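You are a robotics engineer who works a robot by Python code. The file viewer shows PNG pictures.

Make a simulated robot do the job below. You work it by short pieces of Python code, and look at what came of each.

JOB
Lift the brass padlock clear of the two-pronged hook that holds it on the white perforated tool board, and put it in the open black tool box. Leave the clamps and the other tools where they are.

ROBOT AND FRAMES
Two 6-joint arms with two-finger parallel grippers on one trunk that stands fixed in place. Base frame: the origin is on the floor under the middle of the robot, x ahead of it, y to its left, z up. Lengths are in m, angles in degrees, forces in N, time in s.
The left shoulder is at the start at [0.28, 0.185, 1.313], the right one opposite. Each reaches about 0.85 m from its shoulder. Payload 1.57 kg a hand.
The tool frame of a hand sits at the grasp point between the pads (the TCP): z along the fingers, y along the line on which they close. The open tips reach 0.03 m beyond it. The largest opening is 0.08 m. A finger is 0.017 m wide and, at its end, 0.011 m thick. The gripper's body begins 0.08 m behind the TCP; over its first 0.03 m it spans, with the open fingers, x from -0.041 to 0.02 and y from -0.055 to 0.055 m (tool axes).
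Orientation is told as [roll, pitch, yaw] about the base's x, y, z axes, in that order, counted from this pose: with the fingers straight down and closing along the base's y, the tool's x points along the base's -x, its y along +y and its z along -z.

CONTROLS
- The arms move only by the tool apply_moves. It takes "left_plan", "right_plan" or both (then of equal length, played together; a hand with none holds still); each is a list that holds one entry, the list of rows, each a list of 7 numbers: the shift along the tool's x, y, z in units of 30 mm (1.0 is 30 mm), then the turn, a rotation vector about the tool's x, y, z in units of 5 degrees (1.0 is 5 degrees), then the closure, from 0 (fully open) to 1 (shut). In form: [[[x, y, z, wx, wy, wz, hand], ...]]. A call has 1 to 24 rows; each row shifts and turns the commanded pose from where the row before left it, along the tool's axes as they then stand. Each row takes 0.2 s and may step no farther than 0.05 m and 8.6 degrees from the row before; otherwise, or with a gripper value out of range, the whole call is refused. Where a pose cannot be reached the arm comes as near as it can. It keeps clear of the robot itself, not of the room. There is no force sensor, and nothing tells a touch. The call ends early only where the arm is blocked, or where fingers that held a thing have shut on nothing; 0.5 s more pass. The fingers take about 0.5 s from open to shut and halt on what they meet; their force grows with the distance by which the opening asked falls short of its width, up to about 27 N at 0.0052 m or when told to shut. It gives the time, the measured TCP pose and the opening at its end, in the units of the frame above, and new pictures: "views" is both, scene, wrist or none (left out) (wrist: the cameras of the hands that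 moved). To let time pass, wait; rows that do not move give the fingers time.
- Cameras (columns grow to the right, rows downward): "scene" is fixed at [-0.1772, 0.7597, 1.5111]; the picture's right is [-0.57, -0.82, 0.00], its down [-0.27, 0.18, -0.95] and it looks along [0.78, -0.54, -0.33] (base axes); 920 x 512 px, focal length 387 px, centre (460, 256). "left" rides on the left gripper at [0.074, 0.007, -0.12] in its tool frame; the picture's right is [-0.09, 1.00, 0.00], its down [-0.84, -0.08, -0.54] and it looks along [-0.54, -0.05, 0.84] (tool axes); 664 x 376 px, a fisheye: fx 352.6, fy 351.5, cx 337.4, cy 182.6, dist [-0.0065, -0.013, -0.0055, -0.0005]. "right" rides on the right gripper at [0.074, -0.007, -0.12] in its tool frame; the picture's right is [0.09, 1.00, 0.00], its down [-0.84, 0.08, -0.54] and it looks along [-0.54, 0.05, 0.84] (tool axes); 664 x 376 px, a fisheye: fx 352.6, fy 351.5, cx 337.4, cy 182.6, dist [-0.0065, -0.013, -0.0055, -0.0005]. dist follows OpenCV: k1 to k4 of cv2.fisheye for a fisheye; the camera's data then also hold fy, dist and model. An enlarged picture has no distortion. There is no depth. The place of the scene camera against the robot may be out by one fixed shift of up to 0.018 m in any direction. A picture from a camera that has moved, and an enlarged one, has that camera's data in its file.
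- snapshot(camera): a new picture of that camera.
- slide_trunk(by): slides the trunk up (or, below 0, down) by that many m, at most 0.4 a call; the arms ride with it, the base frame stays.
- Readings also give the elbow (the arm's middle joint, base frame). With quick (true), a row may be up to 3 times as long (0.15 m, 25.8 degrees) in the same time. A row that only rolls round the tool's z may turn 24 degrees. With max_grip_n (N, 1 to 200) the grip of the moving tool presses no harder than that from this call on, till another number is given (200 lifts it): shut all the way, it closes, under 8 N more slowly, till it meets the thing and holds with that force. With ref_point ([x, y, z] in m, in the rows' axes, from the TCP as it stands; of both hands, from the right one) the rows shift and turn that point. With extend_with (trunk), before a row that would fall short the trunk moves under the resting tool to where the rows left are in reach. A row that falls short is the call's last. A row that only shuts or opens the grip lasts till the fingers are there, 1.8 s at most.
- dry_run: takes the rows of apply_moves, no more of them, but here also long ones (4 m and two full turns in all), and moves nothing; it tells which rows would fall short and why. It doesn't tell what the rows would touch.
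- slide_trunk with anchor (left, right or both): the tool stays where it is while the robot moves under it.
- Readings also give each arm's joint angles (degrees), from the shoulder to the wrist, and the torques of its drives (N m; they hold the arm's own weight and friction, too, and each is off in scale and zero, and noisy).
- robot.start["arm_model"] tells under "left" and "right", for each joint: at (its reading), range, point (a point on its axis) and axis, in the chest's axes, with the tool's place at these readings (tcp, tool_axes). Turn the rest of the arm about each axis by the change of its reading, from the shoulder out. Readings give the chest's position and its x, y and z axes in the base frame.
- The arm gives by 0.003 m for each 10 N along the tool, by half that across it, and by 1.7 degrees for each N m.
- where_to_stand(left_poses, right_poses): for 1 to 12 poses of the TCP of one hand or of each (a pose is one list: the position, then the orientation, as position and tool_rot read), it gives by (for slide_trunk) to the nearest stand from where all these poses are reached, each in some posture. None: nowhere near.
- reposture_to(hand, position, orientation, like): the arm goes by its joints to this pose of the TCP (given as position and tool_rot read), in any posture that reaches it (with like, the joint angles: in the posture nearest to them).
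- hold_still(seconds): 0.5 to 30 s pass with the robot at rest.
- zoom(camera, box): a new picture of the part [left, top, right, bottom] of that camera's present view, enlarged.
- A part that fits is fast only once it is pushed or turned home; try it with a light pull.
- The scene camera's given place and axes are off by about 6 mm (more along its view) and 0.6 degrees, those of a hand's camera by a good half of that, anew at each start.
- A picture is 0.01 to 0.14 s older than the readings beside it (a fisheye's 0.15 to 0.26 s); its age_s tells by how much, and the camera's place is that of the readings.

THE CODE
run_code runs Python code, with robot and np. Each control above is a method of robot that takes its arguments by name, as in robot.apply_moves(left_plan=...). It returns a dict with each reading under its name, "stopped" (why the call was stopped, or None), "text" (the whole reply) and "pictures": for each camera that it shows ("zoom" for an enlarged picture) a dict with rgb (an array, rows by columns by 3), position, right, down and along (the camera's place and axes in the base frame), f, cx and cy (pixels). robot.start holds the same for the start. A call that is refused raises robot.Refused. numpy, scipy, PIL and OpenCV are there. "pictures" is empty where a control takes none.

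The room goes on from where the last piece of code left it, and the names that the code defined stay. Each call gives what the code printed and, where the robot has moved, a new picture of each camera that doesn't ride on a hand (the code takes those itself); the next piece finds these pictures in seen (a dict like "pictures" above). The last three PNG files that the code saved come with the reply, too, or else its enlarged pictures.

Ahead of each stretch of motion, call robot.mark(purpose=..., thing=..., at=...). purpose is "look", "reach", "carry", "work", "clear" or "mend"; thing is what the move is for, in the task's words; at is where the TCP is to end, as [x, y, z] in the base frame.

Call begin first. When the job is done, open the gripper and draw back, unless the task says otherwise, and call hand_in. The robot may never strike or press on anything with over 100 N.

Request:
begin()

```text
The code runs in /workdir/runs/start0.
time: 0.0
left_position: [0.5006, 0.3472, 1.5545]
left_tool_rot: [-0.1, 0.0, -0.1]
left_gripper_width: 0.0799
left_joint angles: [36.5, -3.8, 0.0, 73.0, 0.0, 110.8, -36.5]
left_joint torques: [0.18, -5.28, -0.6, -7.3, 0.01, 0.14, 0.07]
left_elbow: [0.2887, 0.1948, 1.6444]
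right_position: [0.5937, -0.1274, 1.5544]
right_tool_rot: [0.1, 0.0, 0.0]
right_gripper_width: 0.0798
right_joint angles: [-10.2, 4.9, 0.0, 63.0, 0.0, 112.1, 10.2]
right_joint torques: [-0.07, -6.71, -0.45, -4.85, 0.06, 0.03, -0.07]
right_elbow: [0.3418, -0.1714, 1.6364]
trunk travel left (down, up): [-0.908, 0.082]
chest position: [0.2798, 0.0011, 1.3121]
chest axes: [[1.0, 0.0002, -0.0001], [-0.0002, 1.0, 0.0], [0.0001, 0.0, 1.0]]
at 0 s; pictures: scene
```

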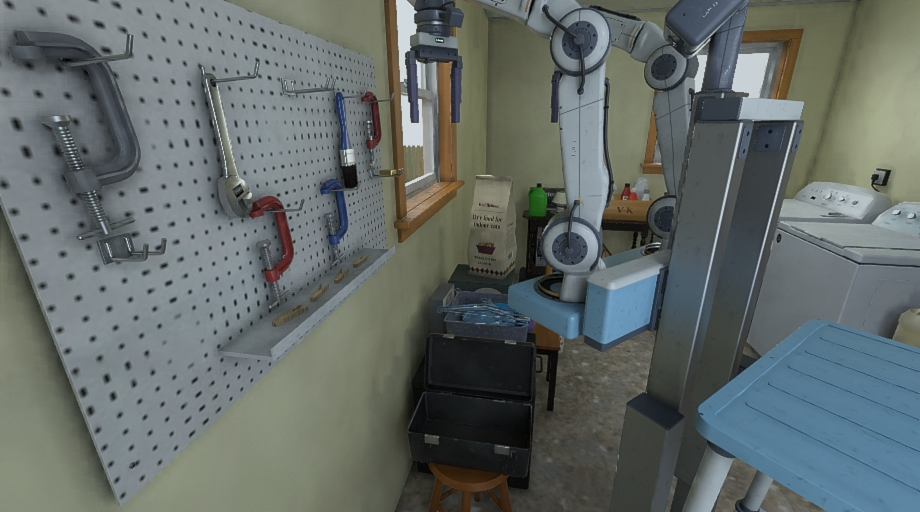

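```python
from PIL import Image
import json
print({k:(v if k not in('pictures',) else None) for k,v in robot.start.items()})
def sv(p,name):
    Image.fromarray(np.asarray(p['rgb']).astype(np.uint8)).save(name)
def info(p):
    return {k:v for k,v in p.items() if k!='rgb'}
print(info(robot.start['pictures']['scene']))
z=robot.zoom(camera='scene',box=[330,120,450,220]); print(z['pictures'].keys()); sv(z['pictures']['zoom'],'z1.png'); print(info(z['pictures']['zoom']))
l=robot.snapshot(camera='left'); sv(l['pictures']['left'],'l.png'); print(info(l['pictures']['left']))
r=robot.snapshot(camera='right'); sv(r['pictures']['right'],'r.png');print(info(r['pictures']['right']))
```

```text
{'stopped': None, 'text': 'time: 0.0\nleft_position: [0.5006, 0.3472, 1.5545]\nleft_tool_rot: [-0.1, 0.0, -0.1]\nleft_gripper_width: 0.0799\nleft_joint angles: [36.5, -3.8, 0.0, 73.0, 0.0, 110.8, -36.5]\nleft_joint torques: [0.18, -5.28, -0.6, -7.3, 0.01, 0.14, 0.07]\nleft_elbow: [0.2887, 0.1948, 1.6444]\nright_position: [0.5937, -0.1274, 1.5544]\nright_tool_rot: [0.1, 0.0, 0.0]\nright_gripper_width: 0.0798\nright_joint angles: [-10.2, 4.9, 0.0, 63.0, 0.0, 112.1, 10.2]\nright_joint torques: [-0.07, -6.71, -0.45, -4.85, 0.06, 0.03, -0.07]\nright_elbow: [0.3418, -0.1714, 1.6364]\ntrunk travel left (down, up): [-0.908, 0.082]\nchest position: [0.2798, 0.0011, 1.3121]\nchest axes: [[1.0, 0.0002, -0.0001], [-0.0002, 1.0, 0.0], [0.0001, 0.0, 1.0]]', 'time': 0.0, 'left_position': [0.5006, 0.3472, 1.5545], 'left_tool_rot': [-0.1, 0.0, -0.1], 'left_gripper_width': 0.0799, 'left_joint angles': [36.5, -3.8, 0.0, 73.0, 0.0, 110.8, -36.5], 'left_joint torques': [0.18, -5.28, -0.6, -7.3, 0.01, 0.14, 0.07], 'left_elbow': [0.2887, 0.1948, 1.6444], 'right_position': [0.5937, -0.1274, 1.5544], 'right_tool_rot':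 [0.1, 0.0, 0.0], 'right_gripper_width': 0.0798, 'right_joint angles': [-10.2, 4.9, 0.0, 63.0, 0.0, 112.1, 10.2], 'right_joint torques': [-0.07, -6.71, -0.45, -4.85, 0.06, 0.03, -0.07], 'right_elbow': [0.3418, -0.1714, 1.6364], 'trunk travel left (down, up)': [-0.908, 0.082], 'chest position': [0.2798, 0.0011, 1.3121], 'chest axes': [[1.0, 0.0002, -0.0001], [-0.0002, 1.0, 0.0], [0.0001, 0.0, 1.0]], 'pictures': None, 'arm_model': {'left': {'at': [36.47, -3.76, 0.0, 72.99, 0.0, 110.77, -36.46], 'range': [[-112.0, 112.0], [-18.0, 155.0], [0.0, 0.0], [2.0, 147.0], [-164.0, 164.0], [-115.0, 115.0], [-172.0, 172.0]], 'point': [[-0.0001, 0.185, -0.0999], [-0.0001, 0.185, 0.0001], [-0.0053, 0.1811, 0.0985], [0.011, 0.1932, 0.3303], [0.071, 0.2375, 0.3966], [0.22, 0.3477, 0.4669], [0.22, 0.3477, 0.3969]], 'axis': [[-0.0001, 0.0, 1.0], [-0.5943, 0.8042, 0.0], [0.0, 0.0, 0.0], [-0.5943, 0.8042, 0.0], [-0.7519, -0.5557, -0.3547], [-0.5943, 0.8042, -0.0001], [-0.0002, 0.0, 1.0]], 'slides': [False, False, False, False, False, False, False], 'tcp': [0.2201, 0.3477, 0.2419], 'tool_axes': [[-1.0, -0.0001, -0.0002], [-0.0001, 1.0, 0.0], [0.0002, 0.0, -1.0]]}, 'right': {'at': [-10.21, 4.92, 0.0, 63.02, 0.0, 112.05, 10.2], 'range': [[-112.0, 112.0], [-18.0, 155.0], [0.0, 0.0], [2.0, 147.0], [-164.0, 164.0], [-115.0, 115.0], [-172.0, 172.0]], 'point': [[-0.0001, -0.185, -0.0999], [-0.0001, -0.185, 0.0001], [0.0082, -0.1835, 0.0983], [0.0624, -0.1738, 0.3245], [0.1344, -0.1608, 0.3924], [0.3151, -0.1283, 0.4668], [0.3151, -0.1283, 0.3968]], 'axis': [[0.0001, 0.0, -1.0], [-0.1773, 0.9842, 0.0], [0.0, 0.0, 0.0], [-0.1773, 0.9842, 0.0], [0.9121, 0.1643, 0.3755], [-0.1772, 0.9842, 0.0], [0.0001, 0.0, -1.0]], 'slides': [False, False, False, False, False, False, False], 'tcp': [0.3151, -0.1283, 0.2418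], 'tool_axes': [[-1.0, -0.0002, -0.0001], [-0.0002, 1.0, 0.0], [0.0001, 0.0, -1.0]]}}}
{'position': array([-0.1772,  0.7597,  1.5111]), 'right': array([-0.5659, -0.8245,  0.    ]), 'down': array([-0.269 ,  0.1846, -0.9453]), 'along': array([ 0.7794, -0.535 , -0.3262]), 'f': 387.1, 'cx': 460.0, 'cy': 256.0, 'age_s': 0.033}
dict_keys(['zoom'])
{'position': array([-0.1772,  0.7597,  1.5111]), 'right': array([-0.5659, -0.8245,  0.    ]), 'down': array([-0.269 ,  0.1846, -0.9453]), 'along': array([ 0.7794, -0.535 , -0.3262]), 'f': 1981.9, 'cx': 818.4, 'cy': 696.3, 'age_s': 0.033}
{'position': array([0.4265, 0.3535, 1.6733]), 'right': array([9.200e-02, 9.958e-01, 3.000e-04]), 'down': array([ 0.8371, -0.0775,  0.5414]), 'along': array([ 0.5391, -0.0496, -0.8408]), 'f': 352.6, 'cx': 337.4, 'cy': 182.6, 'fy': 351.5, 'dist': array([-0.0065, -0.013 , -0.0055, -0.0005]), 'model': 'fisheye', 'age_s': 0.224}
{'position': array([ 0.5216, -0.1342,  1.6756]), 'right': array([-9.320e-02,  9.956e-01, -4.000e-04]), 'down': array([0.8366, 0.0785, 0.5422]), 'along': array([ 0.5398,  0.0503, -0.8403]), 'f': 352.6, 'cx': 337.4, 'cy': 182.6, 'fy': 351.5, 'dist': array([-0.0065, -0.013 , -0.0055, -0.0005]), 'model': 'fisheye', 'age_s': 0.243}
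at 0 s; pictures: z1.png, l.png, r.png
```

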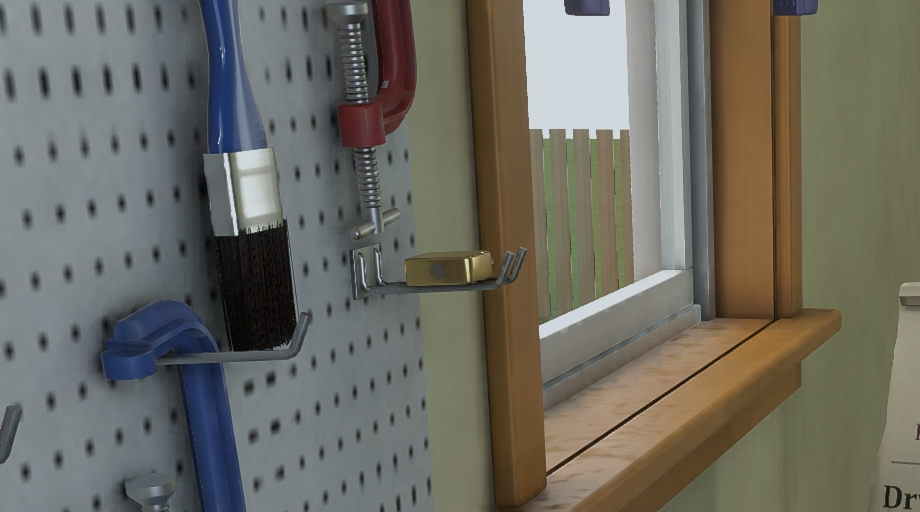

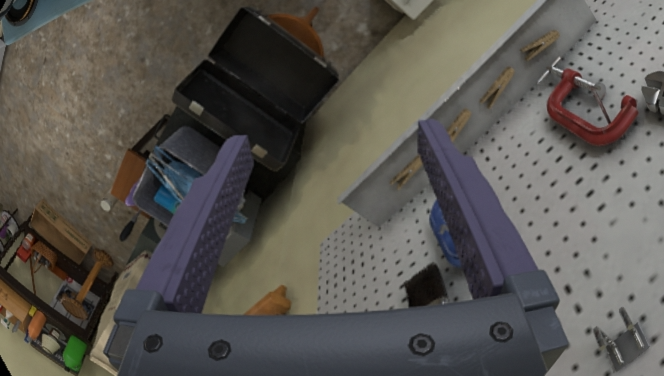

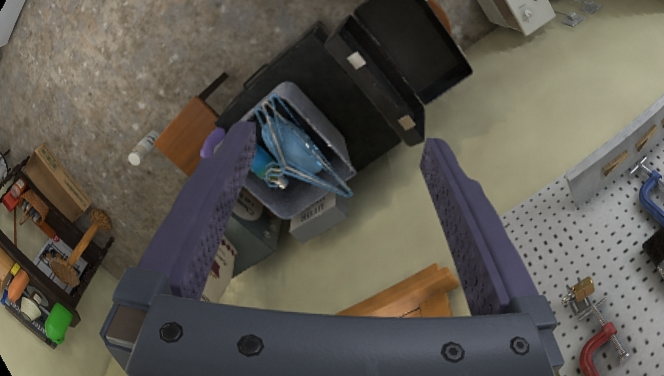

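```python
Z={}
def zm(cam,box,name):
    z=robot.zoom(camera=cam,box=box); p=z['pictures']['zoom']; sv(p,name+'.png'); Z[name]=p; print(name,p['rgb'].shape,info(p)); return p
zm('scene',[360,150,420,190],'s1')
zm('right',[540,255,650,335],'r1')
zm('scene',[390,320,570,500],'s2')
```

```text
s1 (512, 920, 3) {'position': array([-0.1772,  0.7597,  1.5111]), 'right': array([-0.5659, -0.8245,  0.    ]), 'down': array([-0.269 ,  0.1846, -0.9453]), 'along': array([ 0.7794, -0.535 , -0.3262]), 'f': 4954.9, 'cx': 1356.0, 'cy': 1356.8, 'age_s': 0.033}
r1 (664, 664, 3) {'position': array([ 0.5216, -0.1342,  1.6756]), 'right': array([-9.320e-02,  9.956e-01, -4.000e-04]), 'down': array([0.8366, 0.0785, 0.5422]), 'along': array([ 0.5398,  0.0503, -0.8403]), 'f': 849.3, 'cx': -562.5, 'cy': -68.6, 'age_s': 0.243}
s2 (512, 920, 3) {'position': array([-0.1772,  0.7597,  1.5111]), 'right': array([-0.5659, -0.8245,  0.    ]), 'down': array([-0.269 ,  0.1846, -0.9453]), 'along': array([ 0.7794, -0.535 , -0.3262]), 'f': 1101.1, 'cx': 403.1, 'cy': -182.0, 'age_s': 0.033}
at 0 s; pictures: s1.png, r1.png, s2.png
```

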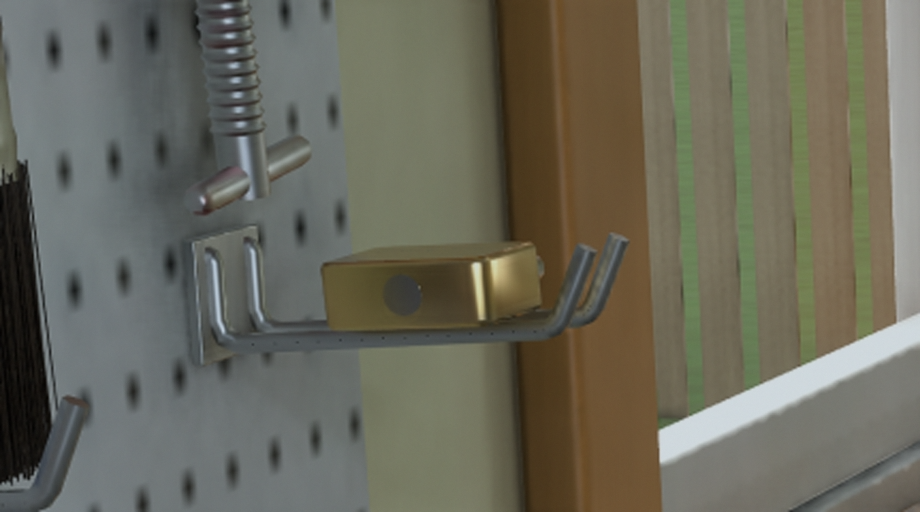

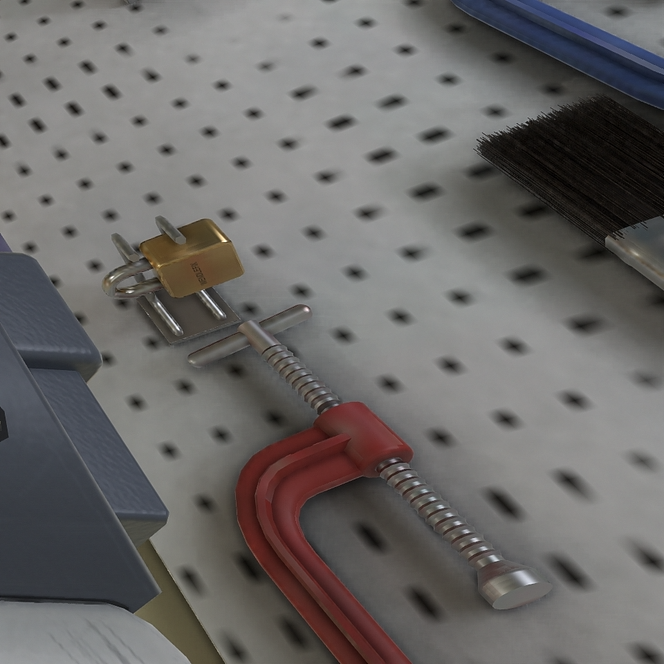

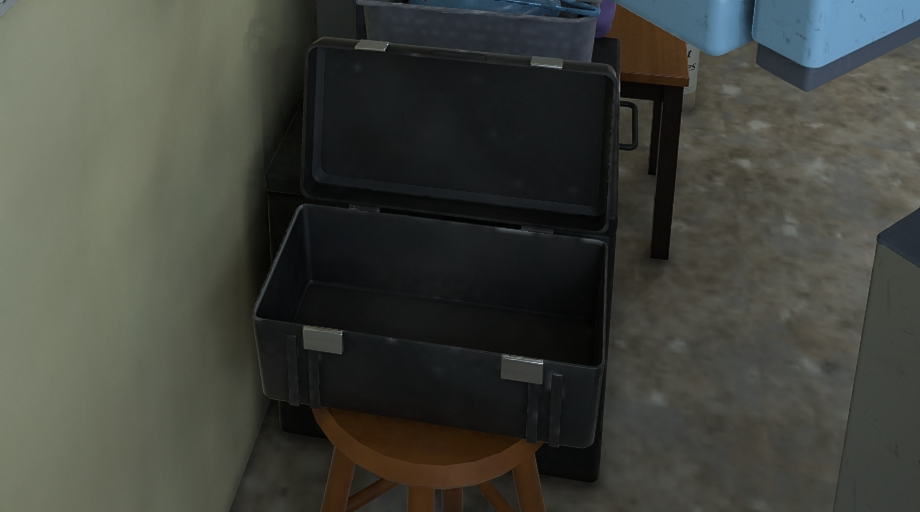

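```python
import cv2
np.set_printoptions(precision=4,suppress=True)
def ray(p,u,v):
    if p.get('model')=='fisheye':
        K=np.array([[p['f'],0,p['cx']],[0,p['fy'],p['cy']],[0,0,1]])
        x,y=cv2.fisheye.undistortPoints(np.array([[[u,v]]],float),K,np.array(p['dist'],float))[0,0]
    else:
        x=(u-p['cx'])/p['f']; y=(v-p['cy'])/p.get('fy',p['f'])
    d=np.array(p['along'])+x*np.array(p['right'])+y*np.array(p['down'])
    return np.array(p['position'],float),d/np.linalg.norm(d)
def tri(*rs):
    A=np.zeros((3,3));b=np.zeros(3)
    for o,d in rs:
        M=np.eye(3)-np.outer(d,d);A+=M;b+=M@o
    X=np.linalg.solve(A,b)
    return X,[round(float(np.linalg.norm((np.eye(3)-np.outer(d,d))@(X-o))),4) for o,d in rs]
def proj(p,X):
    d=np.array(X)-p['position']; c=np.array([d@p['right'],d@p['down'],d@p['along']])
    if p.get('model')=='fisheye':
        K=np.array([[p['f'],0,p['cx']],[0,p['fy'],p['cy']],[0,0,1]])
        return cv2.fisheye.projectPoints(c.reshape(1,1,3),np.zeros(3),np.zeros(3),K,np.array(p['dist'],float))[0][0,0]
    return np.array([p['cx']+p['f']*c[0]/c[2],p['cy']+p.get('fy',p['f'])*c[1]/c[2]])
L0=l['pictures']['left'];R0=r['pictures']['right'];S0=robot.start['pictures']['scene']
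print('near tip',tri(ray(Z['s1'],587,247),ray(Z['r1'],160,219)))
print('far tip',tri(ray(Z['s1'],619,237),ray(Z['r1'],116,237)))
print('handle end near',tri(ray(Z['s1'],198,202),ray(Z['r1'],308,311)))
print('handle end far',tri(ray(Z['s1'],305,148),ray(Z['r1'],192,361)))
zm('right',[558,270,608,320],'r2')
zm('right',[320,0,480,160],'r3')
zm('left',[160,0,350,190],'l3')
```

```text
near tip (array([0.8447, 0.267 , 1.3873]), [0.0026, 0.0026])
far tip (array([0.8601, 0.2516, 1.3873]), [0.0028, 0.0028])
handle end near (array([0.8774, 0.3465, 1.4053]), [0.0093, 0.0093])
handle end far (array([0.9178, 0.3038, 1.4111]), [0.009, 0.009])
r2 (664, 664, 3) {'position': array([ 0.5216, -0.1342,  1.6756]), 'right': array([-0.0932,  0.9956, -0.0004]), 'down': array([0.8366, 0.0785, 0.5422]), 'along': array([ 0.5398,  0.0503, -0.8403]), 'f': 2084.5, 'cx': -1558.2, 'cy': -543.5, 'age_s': 0.243}
r3 (664, 664, 3) {'position': array([ 0.5216, -0.1342,  1.6756]), 'right': array([-0.0932,  0.9956, -0.0004]), 'down': array([0.8366, 0.0785, 0.5422]), 'along': array([ 0.5398,  0.0503, -0.8403]), 'f': 1205.4, 'cx': 76.1, 'cy': 741.4, 'age_s': 0.243}
l3 (664, 664, 3) {'position': array([0.4265, 0.3535, 1.6733]), 'right': array([0.092 , 0.9958, 0.0003]), 'down': array([ 0.8371, -0.0775,  0.5414]), 'along': array([ 0.5391, -0.0496, -0.8408]), 'f': 998.8, 'cx': 622.6, 'cy': 640.7, 'age_s': 0.224}
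at 0 s; pictures: r2.png, r3.png, l3.png
```

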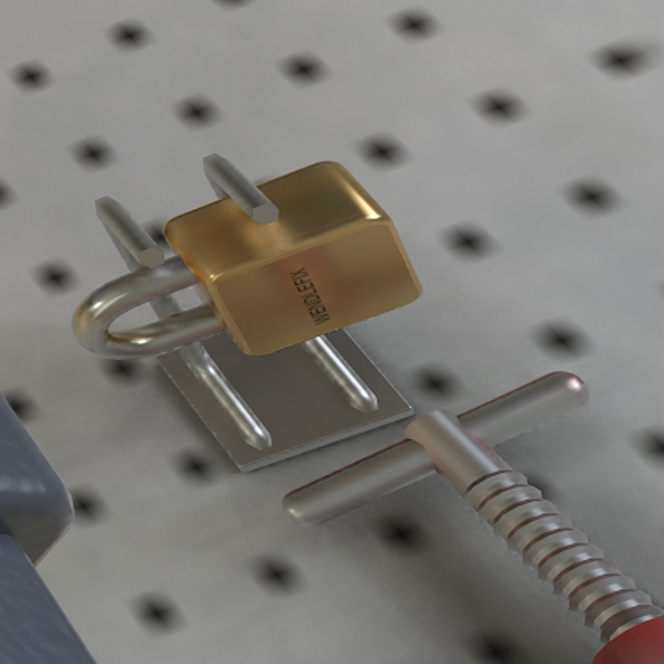

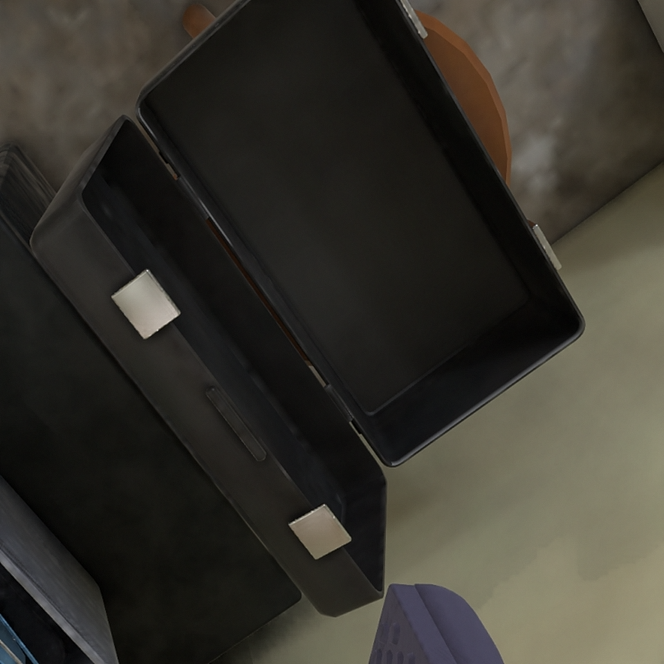

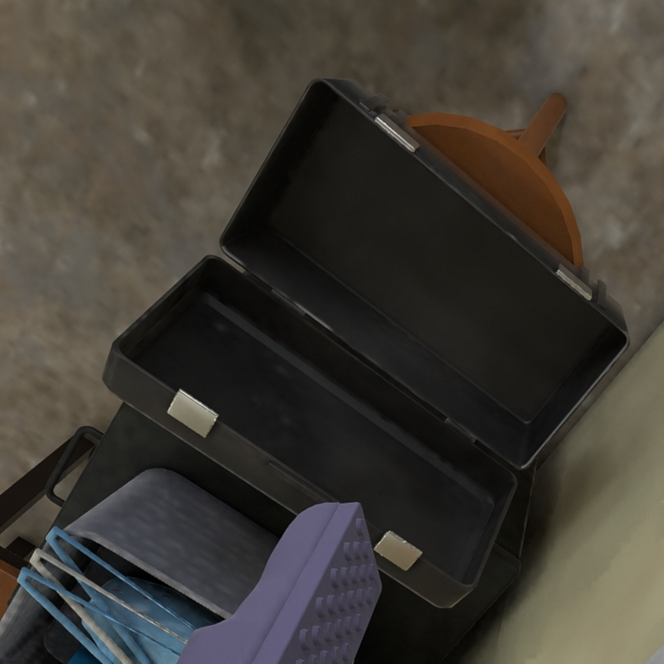

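```python
s1,r2,s2,r3,l3=[Z[k] for k in ('s1','r2','s2','r3','l3')]
def T(n,*a):
    X,e=tri(*[ray(*x) for x in a]); print(n,X,e); return X
tn=T('near tip',(s1,587,247),(r2,263,213))
tf=T('far tip',(s1,619,237),(r2,150,257))
T('handle near',(s1,198,202),(r2,576,385))
T('handle far',(s1,305,148),(r2,292,510))
T('plate top near',(s1,190,240),(r2,413,412))
T('plate top far',(s1,257,226),(r2,242,470))
T('lock top, out, bottomend',(s1,480,260),(r2,388,218))
T('lock top, in, bottomend',(s1,323,265),(r2,421,298))
T('lock top, out, shackle end',(s1,535,242),(r2,205,280))
T('lock low, out, bottomend',(s1,485,322),(r2,335,160))
T('lock low, out, shackle end',(s1,540,305),(r2,163,226))
print()
T('box far wall',(s2,302,205),(r3,392,465),(l3,524,470))
T('box near wall',(s2,255,317),(r3,585,328),(l3,630,340))
T('box far room',(s2,608,238),(r3,137,102),(l3,220,243))
T('box near room',(s2,604,369),(l3,316,79))
T('floor far wall',(s2,310,283),(r3,370,414),(l3,530,424))
T('lid latch wall',(s2,372,45),(r3,320,532),(l3,398,550))
T('lid latch room',(s2,547,62),(r3,146,304),(l3,193,413))
print('hands only')
T('box far wall',(r3,392,465),(l3,524,470))
T('box near wall',(r3,585,328),(l3,630,340))
T('box far room',(r3,137,102),(l3,220,243))
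T('floor far wall',(r3,370,414),(l3,530,424))
T('lid latch wall',(r3,320,532),(l3,398,550))
T('lid latch room',(r3,146,304),(l3,193,413))
zm('scene',[200,40,480,380],'s3')
```

```text
near tip [0.8458 0.2693 1.3924] [0.0082, 0.0082]
far tip [0.8615 0.2537 1.3923] [0.0084, 0.0084]
handle near [0.8772 0.3465 1.405 ] [0.009, 0.009]
handle far [0.9179 0.3037 1.411 ] [0.0089, 0.0089]
plate top near [0.9055 0.3379 1.3937] [0.009, 0.009]
plate top far [0.9298 0.3121 1.3934] [0.0095, 0.0095]
lock top, out, bottomend [0.8449 0.2958 1.3919] [0.0087, 0.0087]
lock top, in, bottomend [0.8714 0.3211 1.3901] [0.0089, 0.0089]
lock top, out, shackle end [0.869  0.2708 1.3915] [0.0082, 0.0082]
lock low, out, bottomend [0.8446 0.2956 1.3781] [0.0083, 0.0083]
lock low, out, shackle end [0.8687 0.2709 1.3778] [0.0086, 0.0086]

box far wall [0.8859 0.1961 0.5684] [0.0064, 0.0085, 0.0024]
box near wall [0.7445 0.3362 0.5708] [0.0059, 0.0091, 0.0039]
box far room [ 0.6045 -0.0805  0.5765] [0.0037, 0.0071, 0.0036]
box near room [0.4665 0.052  0.5598] [0.0019, 0.0019]
floor far wall [0.873 0.196 0.452] [0.0069, 0.0093, 0.0026]
lid latch wall [0.8757 0.0889 0.7756] [0.005, 0.0089, 0.0051]
lid latch room [ 0.7163 -0.0701  0.7751] [0.0039, 0.0074, 0.0054]
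hands only
box far wall [0.8834 0.1967 0.5829] [0.0045, 0.0045]
box near wall [0.7425 0.3339 0.5894] [0.0051, 0.0051]
box far room [ 0.605  -0.0781  0.5862] [0.0049, 0.0049]
floor far wall [0.8708 0.1968 0.468 ] [0.0051, 0.0051]
lid latch wall [0.871  0.0896 0.7914] [0.0056, 0.0056]
lid latch room [ 0.7137 -0.0672  0.7911] [0.0047, 0.0047]
s3 (512, 920, 3) {'position': array([-0.1772,  0.7597,  1.5111]), 'right': array([-0.5659, -0.8245,  0.    ]), 'down': array([-0.269 ,  0.1846, -0.9453]), 'along': array([ 0.7794, -0.535 , -0.3262]), 'f': 582.9, 'cx': 640.7, 'cy': 325.3, 'age_s': 0.033}
at 0 s; pictures: s3.png
```

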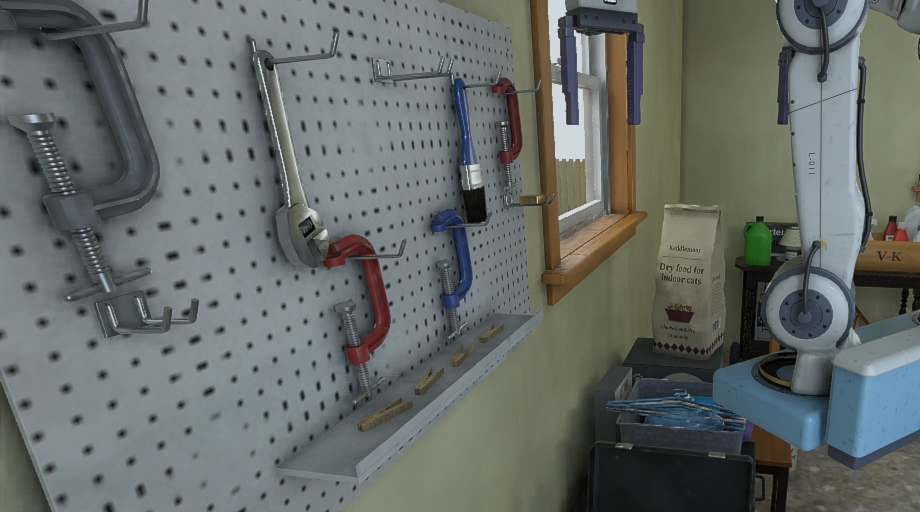

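```python
from scipy.spatial.transform import Rotation as Ro, Slerp
Rz0=np.diag([-1.,1,-1])
def Rof(rpy): return Ro.from_euler('xyz',rpy,degrees=True).as_matrix()@Rz0
def rows_from(p0,R0_,poses):
    rows=[];p=np.array(p0,float);R=R0_
    for q,Q,g in poses:
        d=R.T@(np.array(q)-p)/0.03
        w=Ro.from_matrix(R.T@Q).as_rotvec(degrees=True)/5
        rows.append([float(x) for x in (*d,*w,g)]);p=np.array(q);R=Q
    return rows
def ease(N):
    s=np.arange(1,N+1)/N
    return 0.5*s+0.5*(3*s**2-2*s**3)
def line(p0,Ra,p1,Rb,N,g):
    sl=Slerp([0,1],Ro.from_matrix([Ra,Rb]))
    return [(np.array(p0)+(np.array(p1)-np.array(p0))*s,sl(min(s,1)).as_matrix(),g) for s in ease(N)]
def onz(p,u,v,z):
    o,d=ray(p,u,v); return o+d*(z-o[2])/d[2]
yaw=43.7
n=np.array([np.cos(np.radians(yaw)),np.sin(np.radians(yaw)),0]);t=np.array([n[1],-n[0],0])
def nt(X): return np.array([X@n,X@t,X[2]])
zt=1.398
for nm,u,v,z in [('top out bot',390,217,zt),('top in bot',423,298,zt),('top out sh',205,280,zt),('top in sh',248,358,zt),('apex',78,335,zt-.007),('tipn',263,213,zt),('tipf',150,257,zt)]:
    print(nm,nt(onz(r2,u,v,z)))
zm('scene',[390,20,490,140],'s4')
zm('scene',[270,60,420,210],'s5')
Rl=Rof(robot.start['left_tool_rot']);pl=np.array(robot.start['left_position'])
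for sy in(1,-1):
    for sx in (1,-1):
        print(proj(Z['s4'],pl+Rl@np.array([sx*.0085,sy*.04,.03])),proj(L0,pl+Rl@np.array([sx*.0085,sy*.04,.03])))
Rg=Rof([0,-38,yaw]); zg=Rg[:,2]
C=np.array([0.870,0.296,1.388])+t*0.011
pre=C-zg*(0.02+0.09)
rows=rows_from(pl,Rl,line(pl,Rl,pre,Rg,11,0)+line(pre,Rg,C-zg*.02,Rg,4,0))
print(pre,robot.dry_run(left_plan=[rows])['text'])
print(robot.where_to_stand(left_poses=[[0.70,0.15,0.485,0,-38,44],[0.70,0.15,0.7,0,-38,44]])['text'])
```

```text
top out bot [0.8222 0.3684 1.398 ]
top in bot [0.8562 0.3688 1.398 ]
top out sh [0.8207 0.4038 1.398 ]
top in sh [0.8558 0.4036 1.398 ]
apex [0.8376 0.4298 1.391 ]
tipn [0.8045 0.3887 1.398 ]
tipf [0.8052 0.4109 1.398 ]
s4 (512, 920, 3) {'position': array([-0.1772,  0.7597,  1.5111]), 'right': array([-0.5659, -0.8245,  0.    ]), 'down': array([-0.269 ,  0.1846, -0.9453]), 'along': array([ 0.7794, -0.535 , -0.3262]), 'f': 1651.6, 'cx': 545.3, 'cy': 1006.9, 'age_s': 0.033}
s5 (512, 920, 3) {'position': array([-0.1772,  0.7597,  1.5111]), 'right': array([-0.5659, -0.8245,  0.    ]), 'down': array([-0.269 ,  0.1846, -0.9453]), 'along': array([ 0.7794, -0.535 , -0.3262]), 'f': 1321.3, 'cx': 852.5, 'cy': 669.0, 'age_s': 0.033}
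[380.2035 404.4143] [422.4444 122.027 ]
[361.4917 405.0042] [421.6472 153.9553]
[533.1188 405.9244] [252.604  136.1312]
[512.8142 406.4557] [259.5243 166.8357]
[0.8286 0.2413 1.4747] every row is in reach
by: -0.3
at 0 s; pictures: scene, s4.png, s5.png
```

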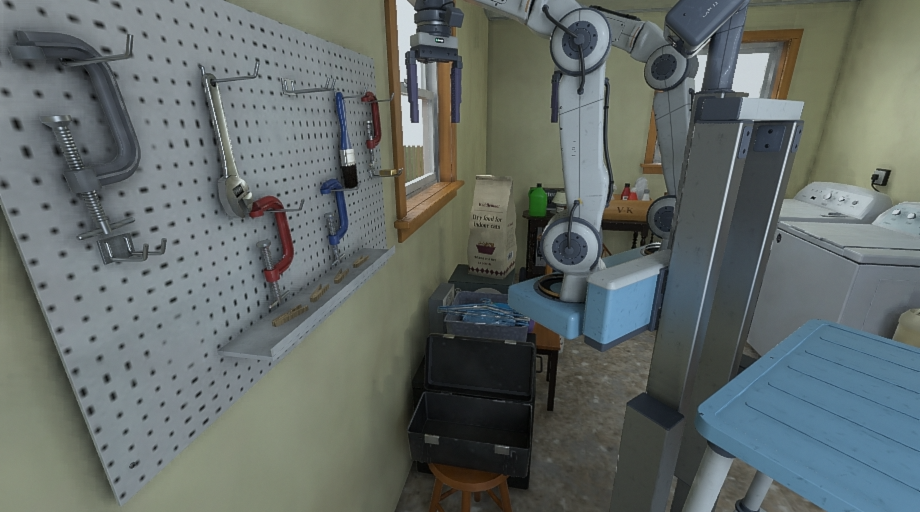

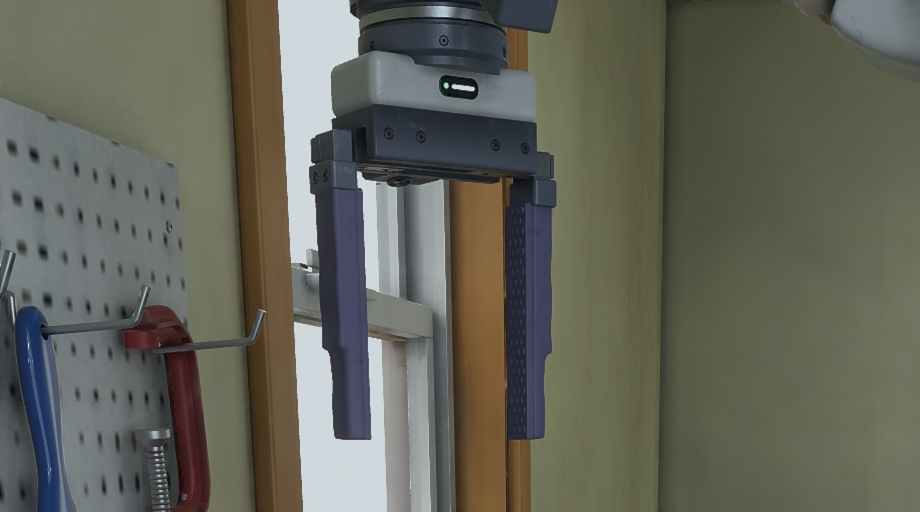

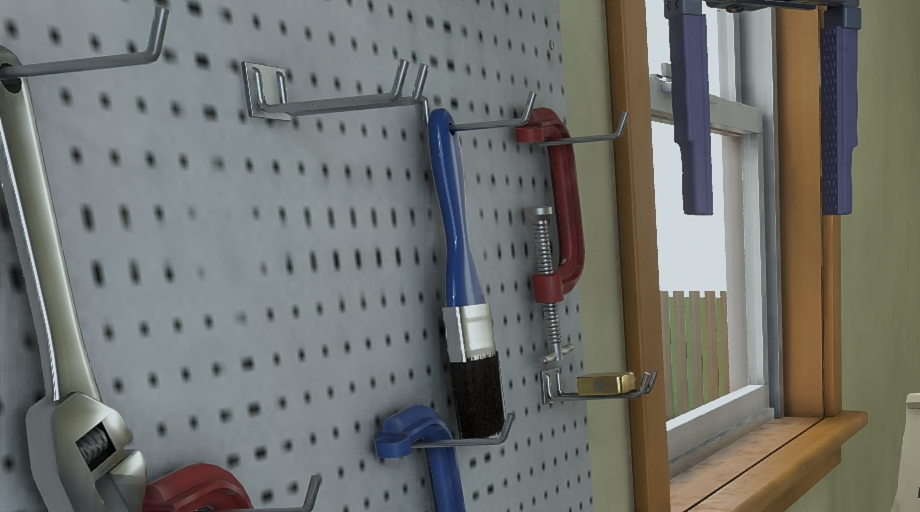

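```python
dS=np.array(S0['right'])*0.0027+np.array([0,0,0.0145])
def sc(p):
    q=dict(p);q['position']=np.array(p['position'])+dS;return q
for nm,a,b in [('tipn',(587,247),(263,213)),('tipf',(619,237),(150,257)),('out bot',(480,260),(388,218)),('in bot',(323,265),(421,298)),('out sh',(535,242),(205,280)),('plate',(190,240),(413,412))]:
    X,e=tri(ray(sc(s1),*a),ray(r2,*b));print(nm,nt(X),e)
C=n*0.838+t*0.399+np.array([0,0,1.391])
pre=C-zg*(0.02+0.085)
robot.mark(purpose='reach',thing='brass padlock',at=[float(x) for x in C-zg*0.02])
rows=rows_from(pl,Rl,line(pl,Rl,pre,Rg,12,0))
res=robot.apply_moves(left_plan=[rows],views='wrist');print(res['text'],pre)
cmd_p,cmd_R=pre.copy(),Rg.copy()
L1=res['pictures']['left'];sv(L1,'l1.png');u,v=proj(L1,C);print(u,v)
zm('left',[int(u-90),int(v-90),int(u+90),int(v+90)],'l4')
```

```text
tipn [0.7921 0.3903 1.4018] [0.0024, 0.0024]
tipf [0.7926 0.4121 1.4018] [0.0026, 0.0026]
out bot [0.8099 0.3708 1.4012] [0.0029, 0.0029]
in bot [0.8466 0.3706 1.3993] [0.0029, 0.0029]
out sh [0.8099 0.405  1.4009] [0.0024, 0.0024]
plate [0.8828 0.3818 1.4027] [0.0029, 0.0029]
time: 3.0
left_position: [0.8342, 0.2464, 1.4733]
left_tool_rot: [0.1, -38.1, 43.4]
left_gripper_width: 0.0799
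left_joint angles: [-4.3, 24.2, 0.0, 62.4, -29.5, 68.6, 52.7]
left_joint torques: [0.12, -12.22, -0.39, -8.3, -0.49, -0.51, 0.06]
left_elbow: [0.4452, 0.1714, 1.5972]
right_position: [0.5937, -0.1273, 1.5543]
right_tool_rot: [0.1, 0.0, 0.0]
right_gripper_width: 0.0798
right_joint angles: [-10.2, 4.9, 0.0, 63.0, 0.0, 112.0, 10.2]
right_joint torques: [0.23, -6.51, -0.47, -4.85, 0.08, 0.05, -0.06]
right_elbow: [0.3418, -0.1714, 1.6364]
left joints allow a turn about the tool's z of: [220.0, -120.0]
trunk travel left (down, up): [-0.908, 0.082]
chest position: [0.2797, 0.001, 1.3121]
chest axes: [[1.0, 0.0, 0.0], [0.0, 1.0, 0.0], [0.0, 0.0, 1.0]] [0.8348 0.2458 1.4737]
335.18862643605405 94.25351805096903
l4 (664, 664, 3) {'position': array([0.7335, 0.1609, 1.5218]), 'right': array([-0.634 ,  0.7712,  0.0579]), 'down': array([0.2894, 0.1672, 0.9425]), 'along': array([ 0.7171,  0.6143, -0.3291]), 'f': 1147.7, 'cx': 341.0, 'cy': 659.2, 'age_s': 0.214}
at 3 s; pictures: scene, l1.png, l4.png
```

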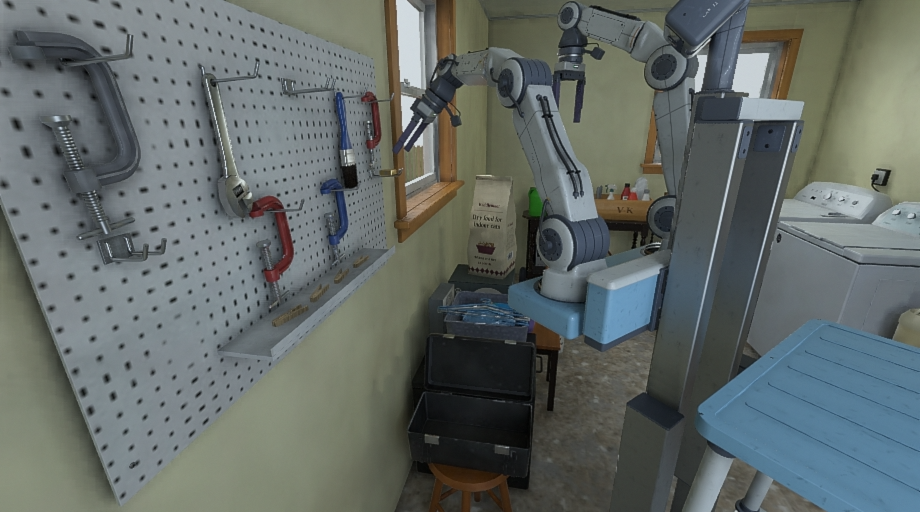

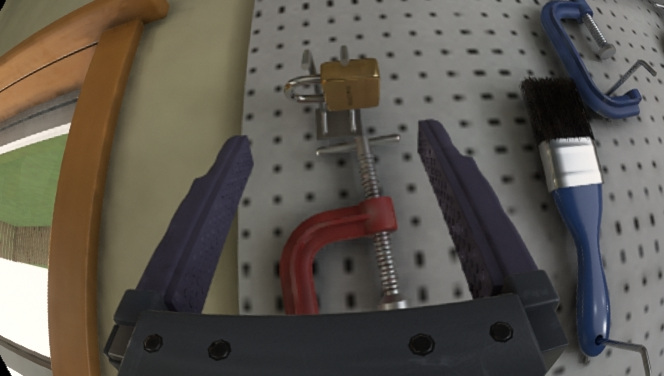

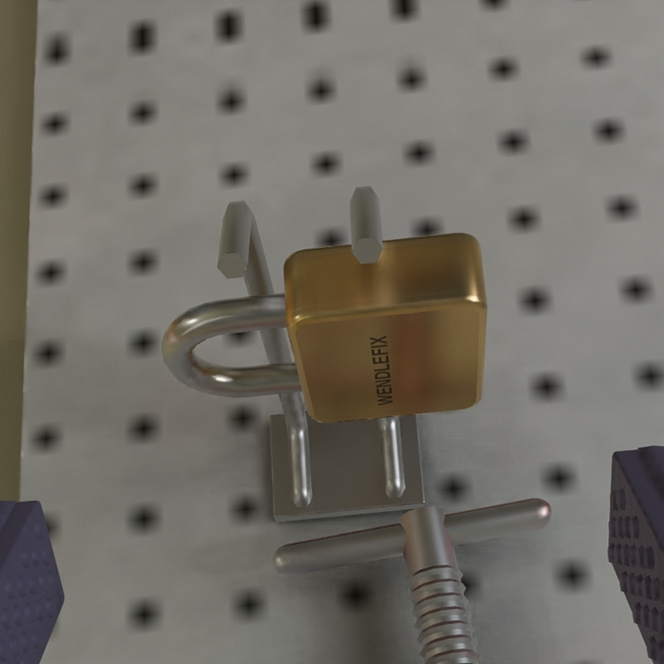

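```python
l4=Z['l4']
pts={'tipn':((587,247),(263,213),(368,250)),'tipf':((619,237),(150,257),(232,265)),
'handle near':((198,202),(580,385),(546,511)),'handle far':((307,148),(288,511),(278,559)),
'plate near':((190,240),(413,412),(425,503)),'plate far':((257,226),(242,470),(275,519)),
'out bot':((480,260),(388,218),(482,303)),'in bot':((323,265),(421,298),(477,405)),'out sh':((535,242),(205,280),(293,320))}
for k,(a,b,c) in pts.items():
    X,e=tri(ray(sc(s1),*a),ray(r2,*b),ray(l4,*c));X2,e2=tri(ray(sc(s1),*a),ray(l4,*c));X3,e3=tri(ray(r2,*b),ray(l4,*c))
    print(k,nt(X),e,nt(X2),e2,nt(X3),e3)
zm('scene',[360,110,440,190],'s6')
Rl=Rof(res['left_tool_rot']);pl=np.array(res['left_position'])
for sy in(1,-1):
    for sx in (1,-1):
        print(sy,sx,proj(sc(Z['s6']),pl+Rl@np.array([sx*.0085,sy*.04,.03])),proj(l4,pl+Rl@np.array([sx*.0085,sy*.04,.03])))
zm('left',[225,40,455,200],'l5')
for sy in(1,-1):
    for sx in (1,-1):
        print(sy,sx,proj(Z['l5'],pl+Rl@np.array([sx*.0085,sy*.04,.03])))
```

```text
tipn [0.792  0.3903 1.4017] [0.0023, 0.0026, 0.0004] [0.7916 0.3905 1.4004] [0.0009, 0.0009] [0.7825 0.391  1.4093] [0.0007, 0.0007]
tipf [0.7924 0.4121 1.4017] [0.0024, 0.0028, 0.0004] [0.7921 0.4124 1.4002] [0.001, 0.001] [0.7857 0.4119 1.4075] [0.0011, 0.0011]
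handle near [0.8682 0.3562 1.4136] [0.0025, 0.0035, 0.001] [0.8677 0.3566 1.412 ] [0.0008, 0.0008] [0.7758 0.3711 1.4577] [0.0009, 0.0009]
handle far [0.8676 0.4152 1.4196] [0.0024, 0.0032, 0.0008] [0.8669 0.4151 1.4182] [0.0009, 0.0009] [0.867  0.4151 1.4212] [0.0019, 0.0019]
plate near [0.8825 0.3818 1.4022] [0.0024, 0.0035, 0.0011] [0.8819 0.3819 1.4006] [0.0006, 0.0006] [0.8612 0.3835 1.4137] [0.002, 0.002]
plate far [0.8823 0.4169 1.4024] [0.0032, 0.0036, 0.0004] [0.8817 0.4171 1.4006] [0.0014, 0.0014] [0.876  0.4166 1.4071] [0.0019, 0.0019]
out bot [0.8098 0.3712 1.4009] [0.0026, 0.0032, 0.0007] [0.8095 0.3716 1.3993] [0.001, 0.001] [0.7902 0.3739 1.4145] [0.0002, 0.0002]
in bot [0.8464 0.3707 1.399 ] [0.0025, 0.0033, 0.0008] [0.8459 0.3709 1.3974] [0.0009, 0.0009] [0.817  0.3744 1.4164] [0.0009, 0.0009]
out sh [0.8096 0.4046 1.4007] [0.0022, 0.0026, 0.0006] [0.8091 0.4044 1.3995] [0.0009, 0.0009] [0.8033 0.4046 1.4059] [0.0013, 0.0013]
s6 (512, 920, 3) {'position': array([-0.1772,  0.7597,  1.5111]), 'right': array([-0.5659, -0.8245,  0.    ]), 'down': array([-0.269 ,  0.1846, -0.9453]), 'along': array([ 0.7794, -0.535 , -0.3262]), 'f': 2477.4, 'cx': 844.0, 'cy': 934.4, 'age_s': 0.022}
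1 1 [440.5135 280.9335] [616.893 452.707]
1 -1 [409.4764 254.9936] [612.3352 560.848 ]
-1 1 [503.6971 267.9802] [ 50.2836 500.5256]
-1 -1 [474.7388 243.7332] [ 75.9445 603.7243]
l5 (664, 664, 3) {'position': array([0.7335, 0.1609, 1.5218]), 'right': array([-0.634 ,  0.7712,  0.0579]), 'down': array([0.2894, 0.1672, 0.9425]), 'along': array([ 0.7171,  0.6143, -0.3291]), 'f': 921.4, 'cx': 323.8, 'cy': 515.0, 'age_s': 0.214}
1 1 [545.2933 349.2226]
1 -1 [541.6341 436.0408]
-1 1 [ 90.4062 387.6125]
-1 -1 [111.0073 470.4629]
at 3 s; pictures: s6.png, l5.png
```

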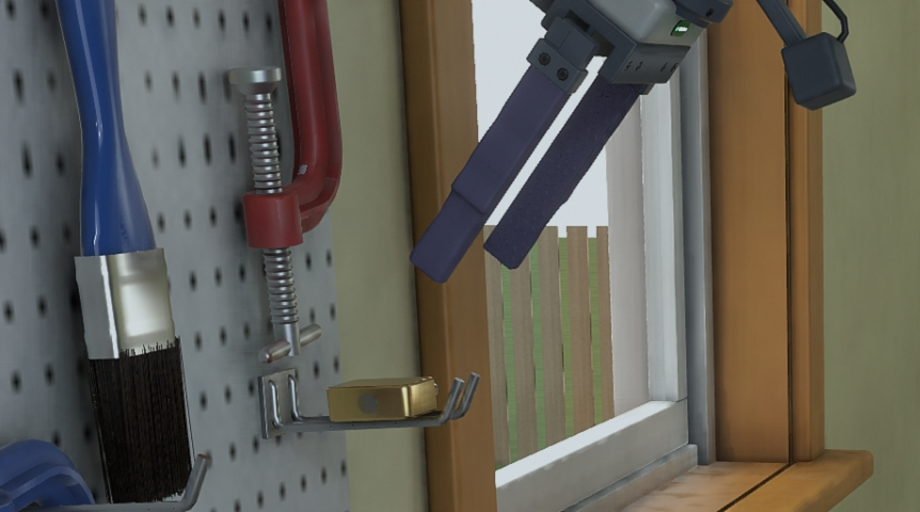

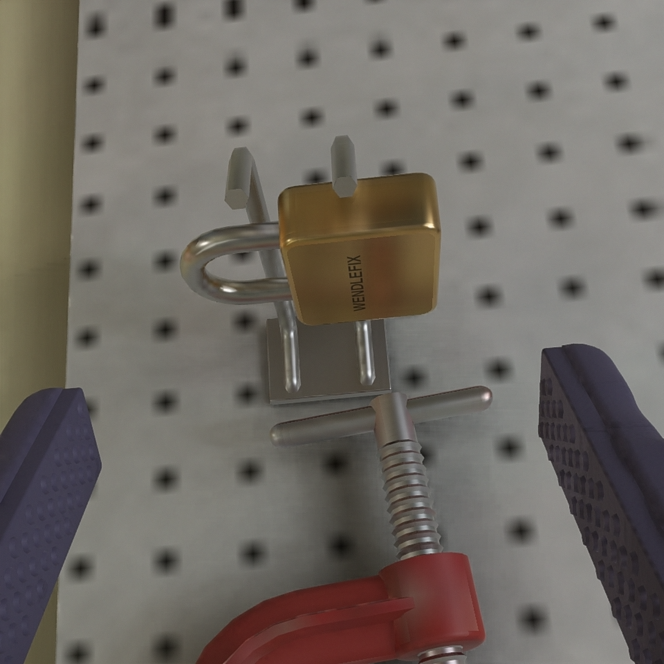

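```python
print('apex',nt(onz(l4,163,348,1.392)),'end',nt(onz(l4,487,320,1.398)),nt(onz(l4,483,395,1.397)))
C=n*0.830+t*0.3985+np.array([0,0,1.392])
G=C-zg*0.020
robot.mark(purpose='reach',thing='brass padlock',at=[float(x) for x in G])
rows=rows_from(cmd_p,cmd_R,line(cmd_p,cmd_R,G,Rg,6,0))
res=robot.apply_moves(left_plan=[rows],views='wrist');print(res['text'][:330],G,res['stopped'])
cmd_p=G.copy()
L2=res['pictures']['left'];sv(L2,'l2.png')
zm('left',[225,60,455,260],'l6');print(proj(Z['l6'],C))
zm('scene',[360,135,430,195],'s7')
```

```text
apex [0.8258 0.4307 1.392 ] end [0.8181 0.3701 1.398 ] [0.8446 0.3696 1.397 ]
time: 4.7
left_position: [0.8675, 0.2783, 1.4084]
left_tool_rot: [0.1, -38.1, 43.4]
left_gripper_width: 0.0799
left_joint angles: [-0.3, 29.6, 0.0, 66.5, -30.2, 58.4, 54.0]
left_joint torques: [0.5, -12.93, -0.5, -8.71, -0.45, -0.49, 0.13]
left_elbow: [0.4703, 0.1841, 1.5802]
right_position: [0.5938, -0.1273, 1.5543]
right_tool_ [0.8665 0.2768 1.4078] None
l6 (664, 664, 3) {'position': array([0.7661, 0.1927, 1.4556]), 'right': array([-0.6319,  0.7728,  0.0591]), 'down': array([0.2909, 0.1657, 0.9423]), 'along': array([ 0.7184,  0.6126, -0.3295]), 'f': 936.5, 'cx': 323.7, 'cy': 400.5, 'age_s': 0.224}
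[316.3382 323.8084]
s7 (512, 920, 3) {'position': array([-0.1772,  0.7597,  1.5111]), 'right': array([-0.5659, -0.8245,  0.    ]), 'down': array([-0.269 ,  0.1846, -0.9453]), 'along': array([ 0.7794, -0.535 , -0.3262]), 'f': 3303.2, 'cx': 1014.7, 'cy': 1032.5, 'age_s': 0.033}
at 5 s; pictures: scene, l2.png, l6.png, s7.png
```

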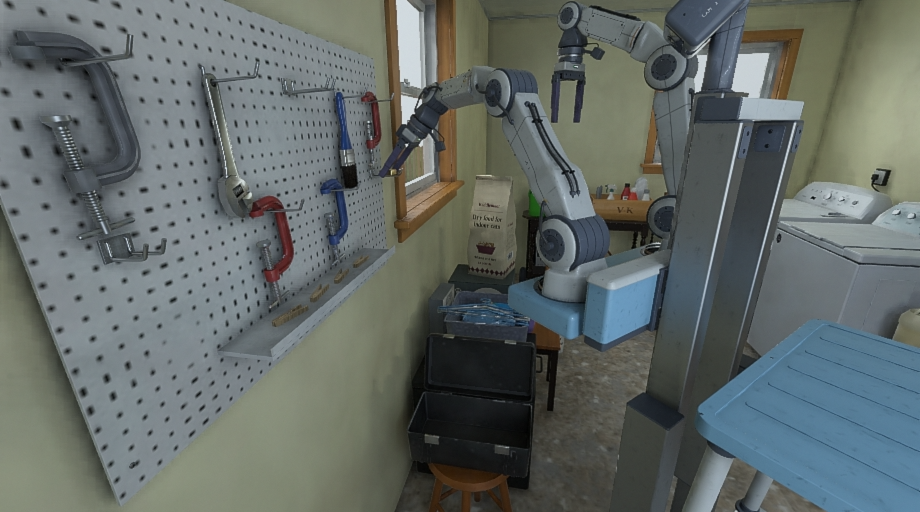

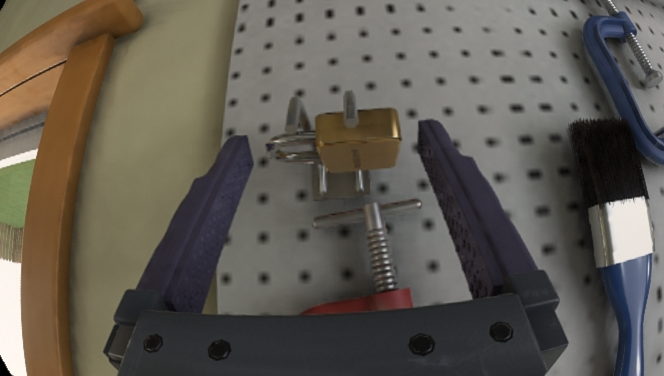

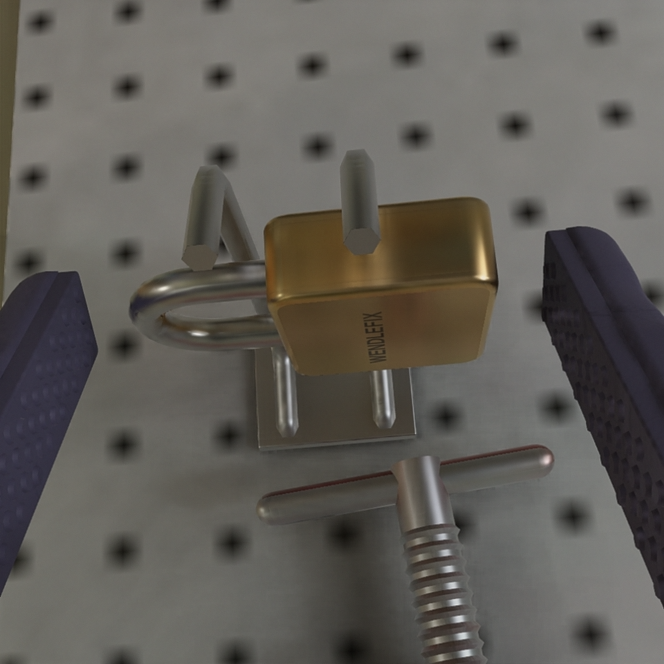

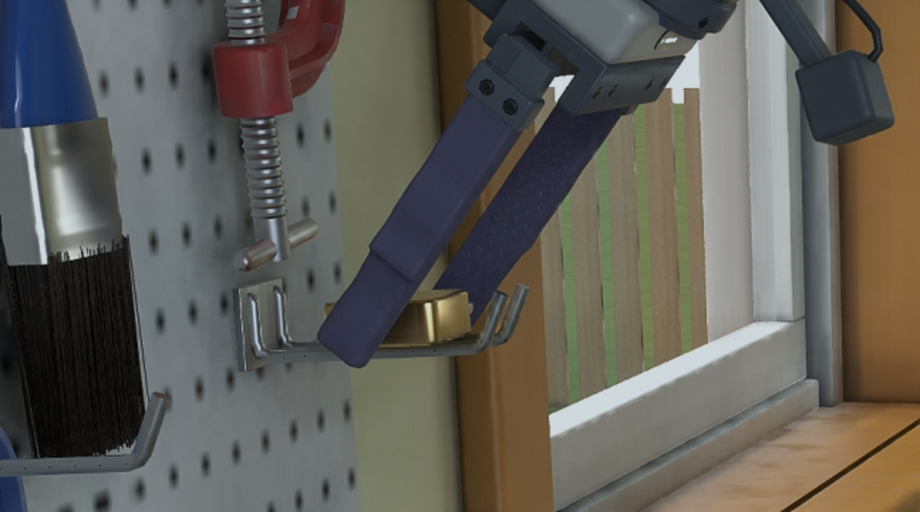

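```python
l6=Z['l6'];Rl=Rof(res['left_tool_rot']);pl=np.array(res['left_position'])
for k,a,b in [('tipn',(368,250),(362,241)),('tipf',(232,265),(200,258)),('apex',(163,348),(129,307)),('out bot',(482,303),(492,280)),('in bot',(477,405),(477,358)),('out sh',(293,320),(274,303)),('plate',(275,519),(259,449))]:
    X,e=tri(ray(l4,*a),ray(l6,*b));print(k,nt(X),e,Rl.T@(X-pl))
for k,a,b in [('tipn',(587,247),(362,241)),('out bot',(480,260),(492,280)),('in bot',(323,265),(477,358))]:
    X,e=tri(ray(sc(s1),a[0]-16,a[1]-3),ray(l6,*b));print(k,nt(X),e,Rl.T@(X-pl))
```

```text
tipn [0.8043 0.3901 1.3913] [0.0003, 0.0003] [0.0224 0.008  0.0041]
tipf [0.8057 0.4136 1.3908] [0.0005, 0.0005] [ 0.0216 -0.0156  0.0054]
apex [0.8455 0.4348 1.3783] [0.0002, 0.0002] [-0.002  -0.0366  0.0398]
out bot [0.825  0.3697 1.3892] [0.0002, 0.0002] [0.0076 0.0285 0.0185]
in bot [0.8641 0.3689 1.3873] [0.0002, 0.0002] [-0.0221  0.0294  0.0441]
out sh [0.8223 0.405  1.3911] [0.0004, 0.0004] [ 0.0084 -0.0069  0.0154]
plate [0.9058 0.4192 1.3903] [0.0003, 0.0003] [-0.0568 -0.0208  0.0676]
tipn [0.7936 0.3897 1.399 ] [0.0016, 0.0016] [ 0.0262  0.0083 -0.0085]
out bot [0.8117 0.3715 1.3975] [0.0018, 0.0018] [0.0129 0.0266 0.0037]
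in bot [0.8482 0.3706 1.3955] [0.0019, 0.0019] [-0.0146  0.0277  0.0279]
at 5 s; pictures: none, as the robot has not moved
```

```python
G2=cmd_p+cmd_R@np.array([0.0028,-0.0012,0.0005])
robot.mark(purpose='reach',thing='brass padlock',at=[float(x) for x in G2])
rows=rows_from(cmd_p,cmd_R,[(G2,Rg,0.08),(G2,Rg,1.0)])
res=robot.apply_moves(left_plan=[rows],views='wrist',max_grip_n=20);print(res['text'][:300],G2,res['stopped'])
cmd_p=G2.copy()
zm('left',[225,60,455,260],'l7')
zm('scene',[360,135,430,195],'s8')
```

```text
time: 5.7
left_position: [0.8658, 0.2757, 1.4052]
left_tool_rot: [0.1, -38.1, 43.8]
left_gripper_width: 0.0617
left_joint angles: [-0.7, 29.5, 0.0, 67.1, -30.7, 58.2, 55.0]
left_joint torques: [0.29, -13.19, -0.54, -8.53, -0.38, -0.43, 0.07]
left_elbow: [0.472, 0.1831, 1.5809]
right_position: [0.593 [0.8659 0.2746 1.4056] None
l7 (664, 664, 3) {'position': array([0.7671, 0.1895, 1.4534]), 'right': array([-0.6374,  0.7681,  0.0607]), 'down': array([0.2901, 0.1663, 0.9425]), 'along': array([ 0.7138,  0.6184, -0.3289]), 'f': 936.5, 'cx': 323.7, 'cy': 400.5, 'age_s': 0.214}
s8 (512, 920, 3) {'position': array([-0.1772,  0.7597,  1.5111]), 'right': array([-0.5659, -0.8245,  0.    ]), 'down': array([-0.269 ,  0.1846, -0.9453]), 'along': array([ 0.7794, -0.535 , -0.3262]), 'f': 3303.2, 'cx': 1014.7, 'cy': 1032.5, 'age_s': 0.023}
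at 6 s; pictures: scene, l7.png, s8.png
```

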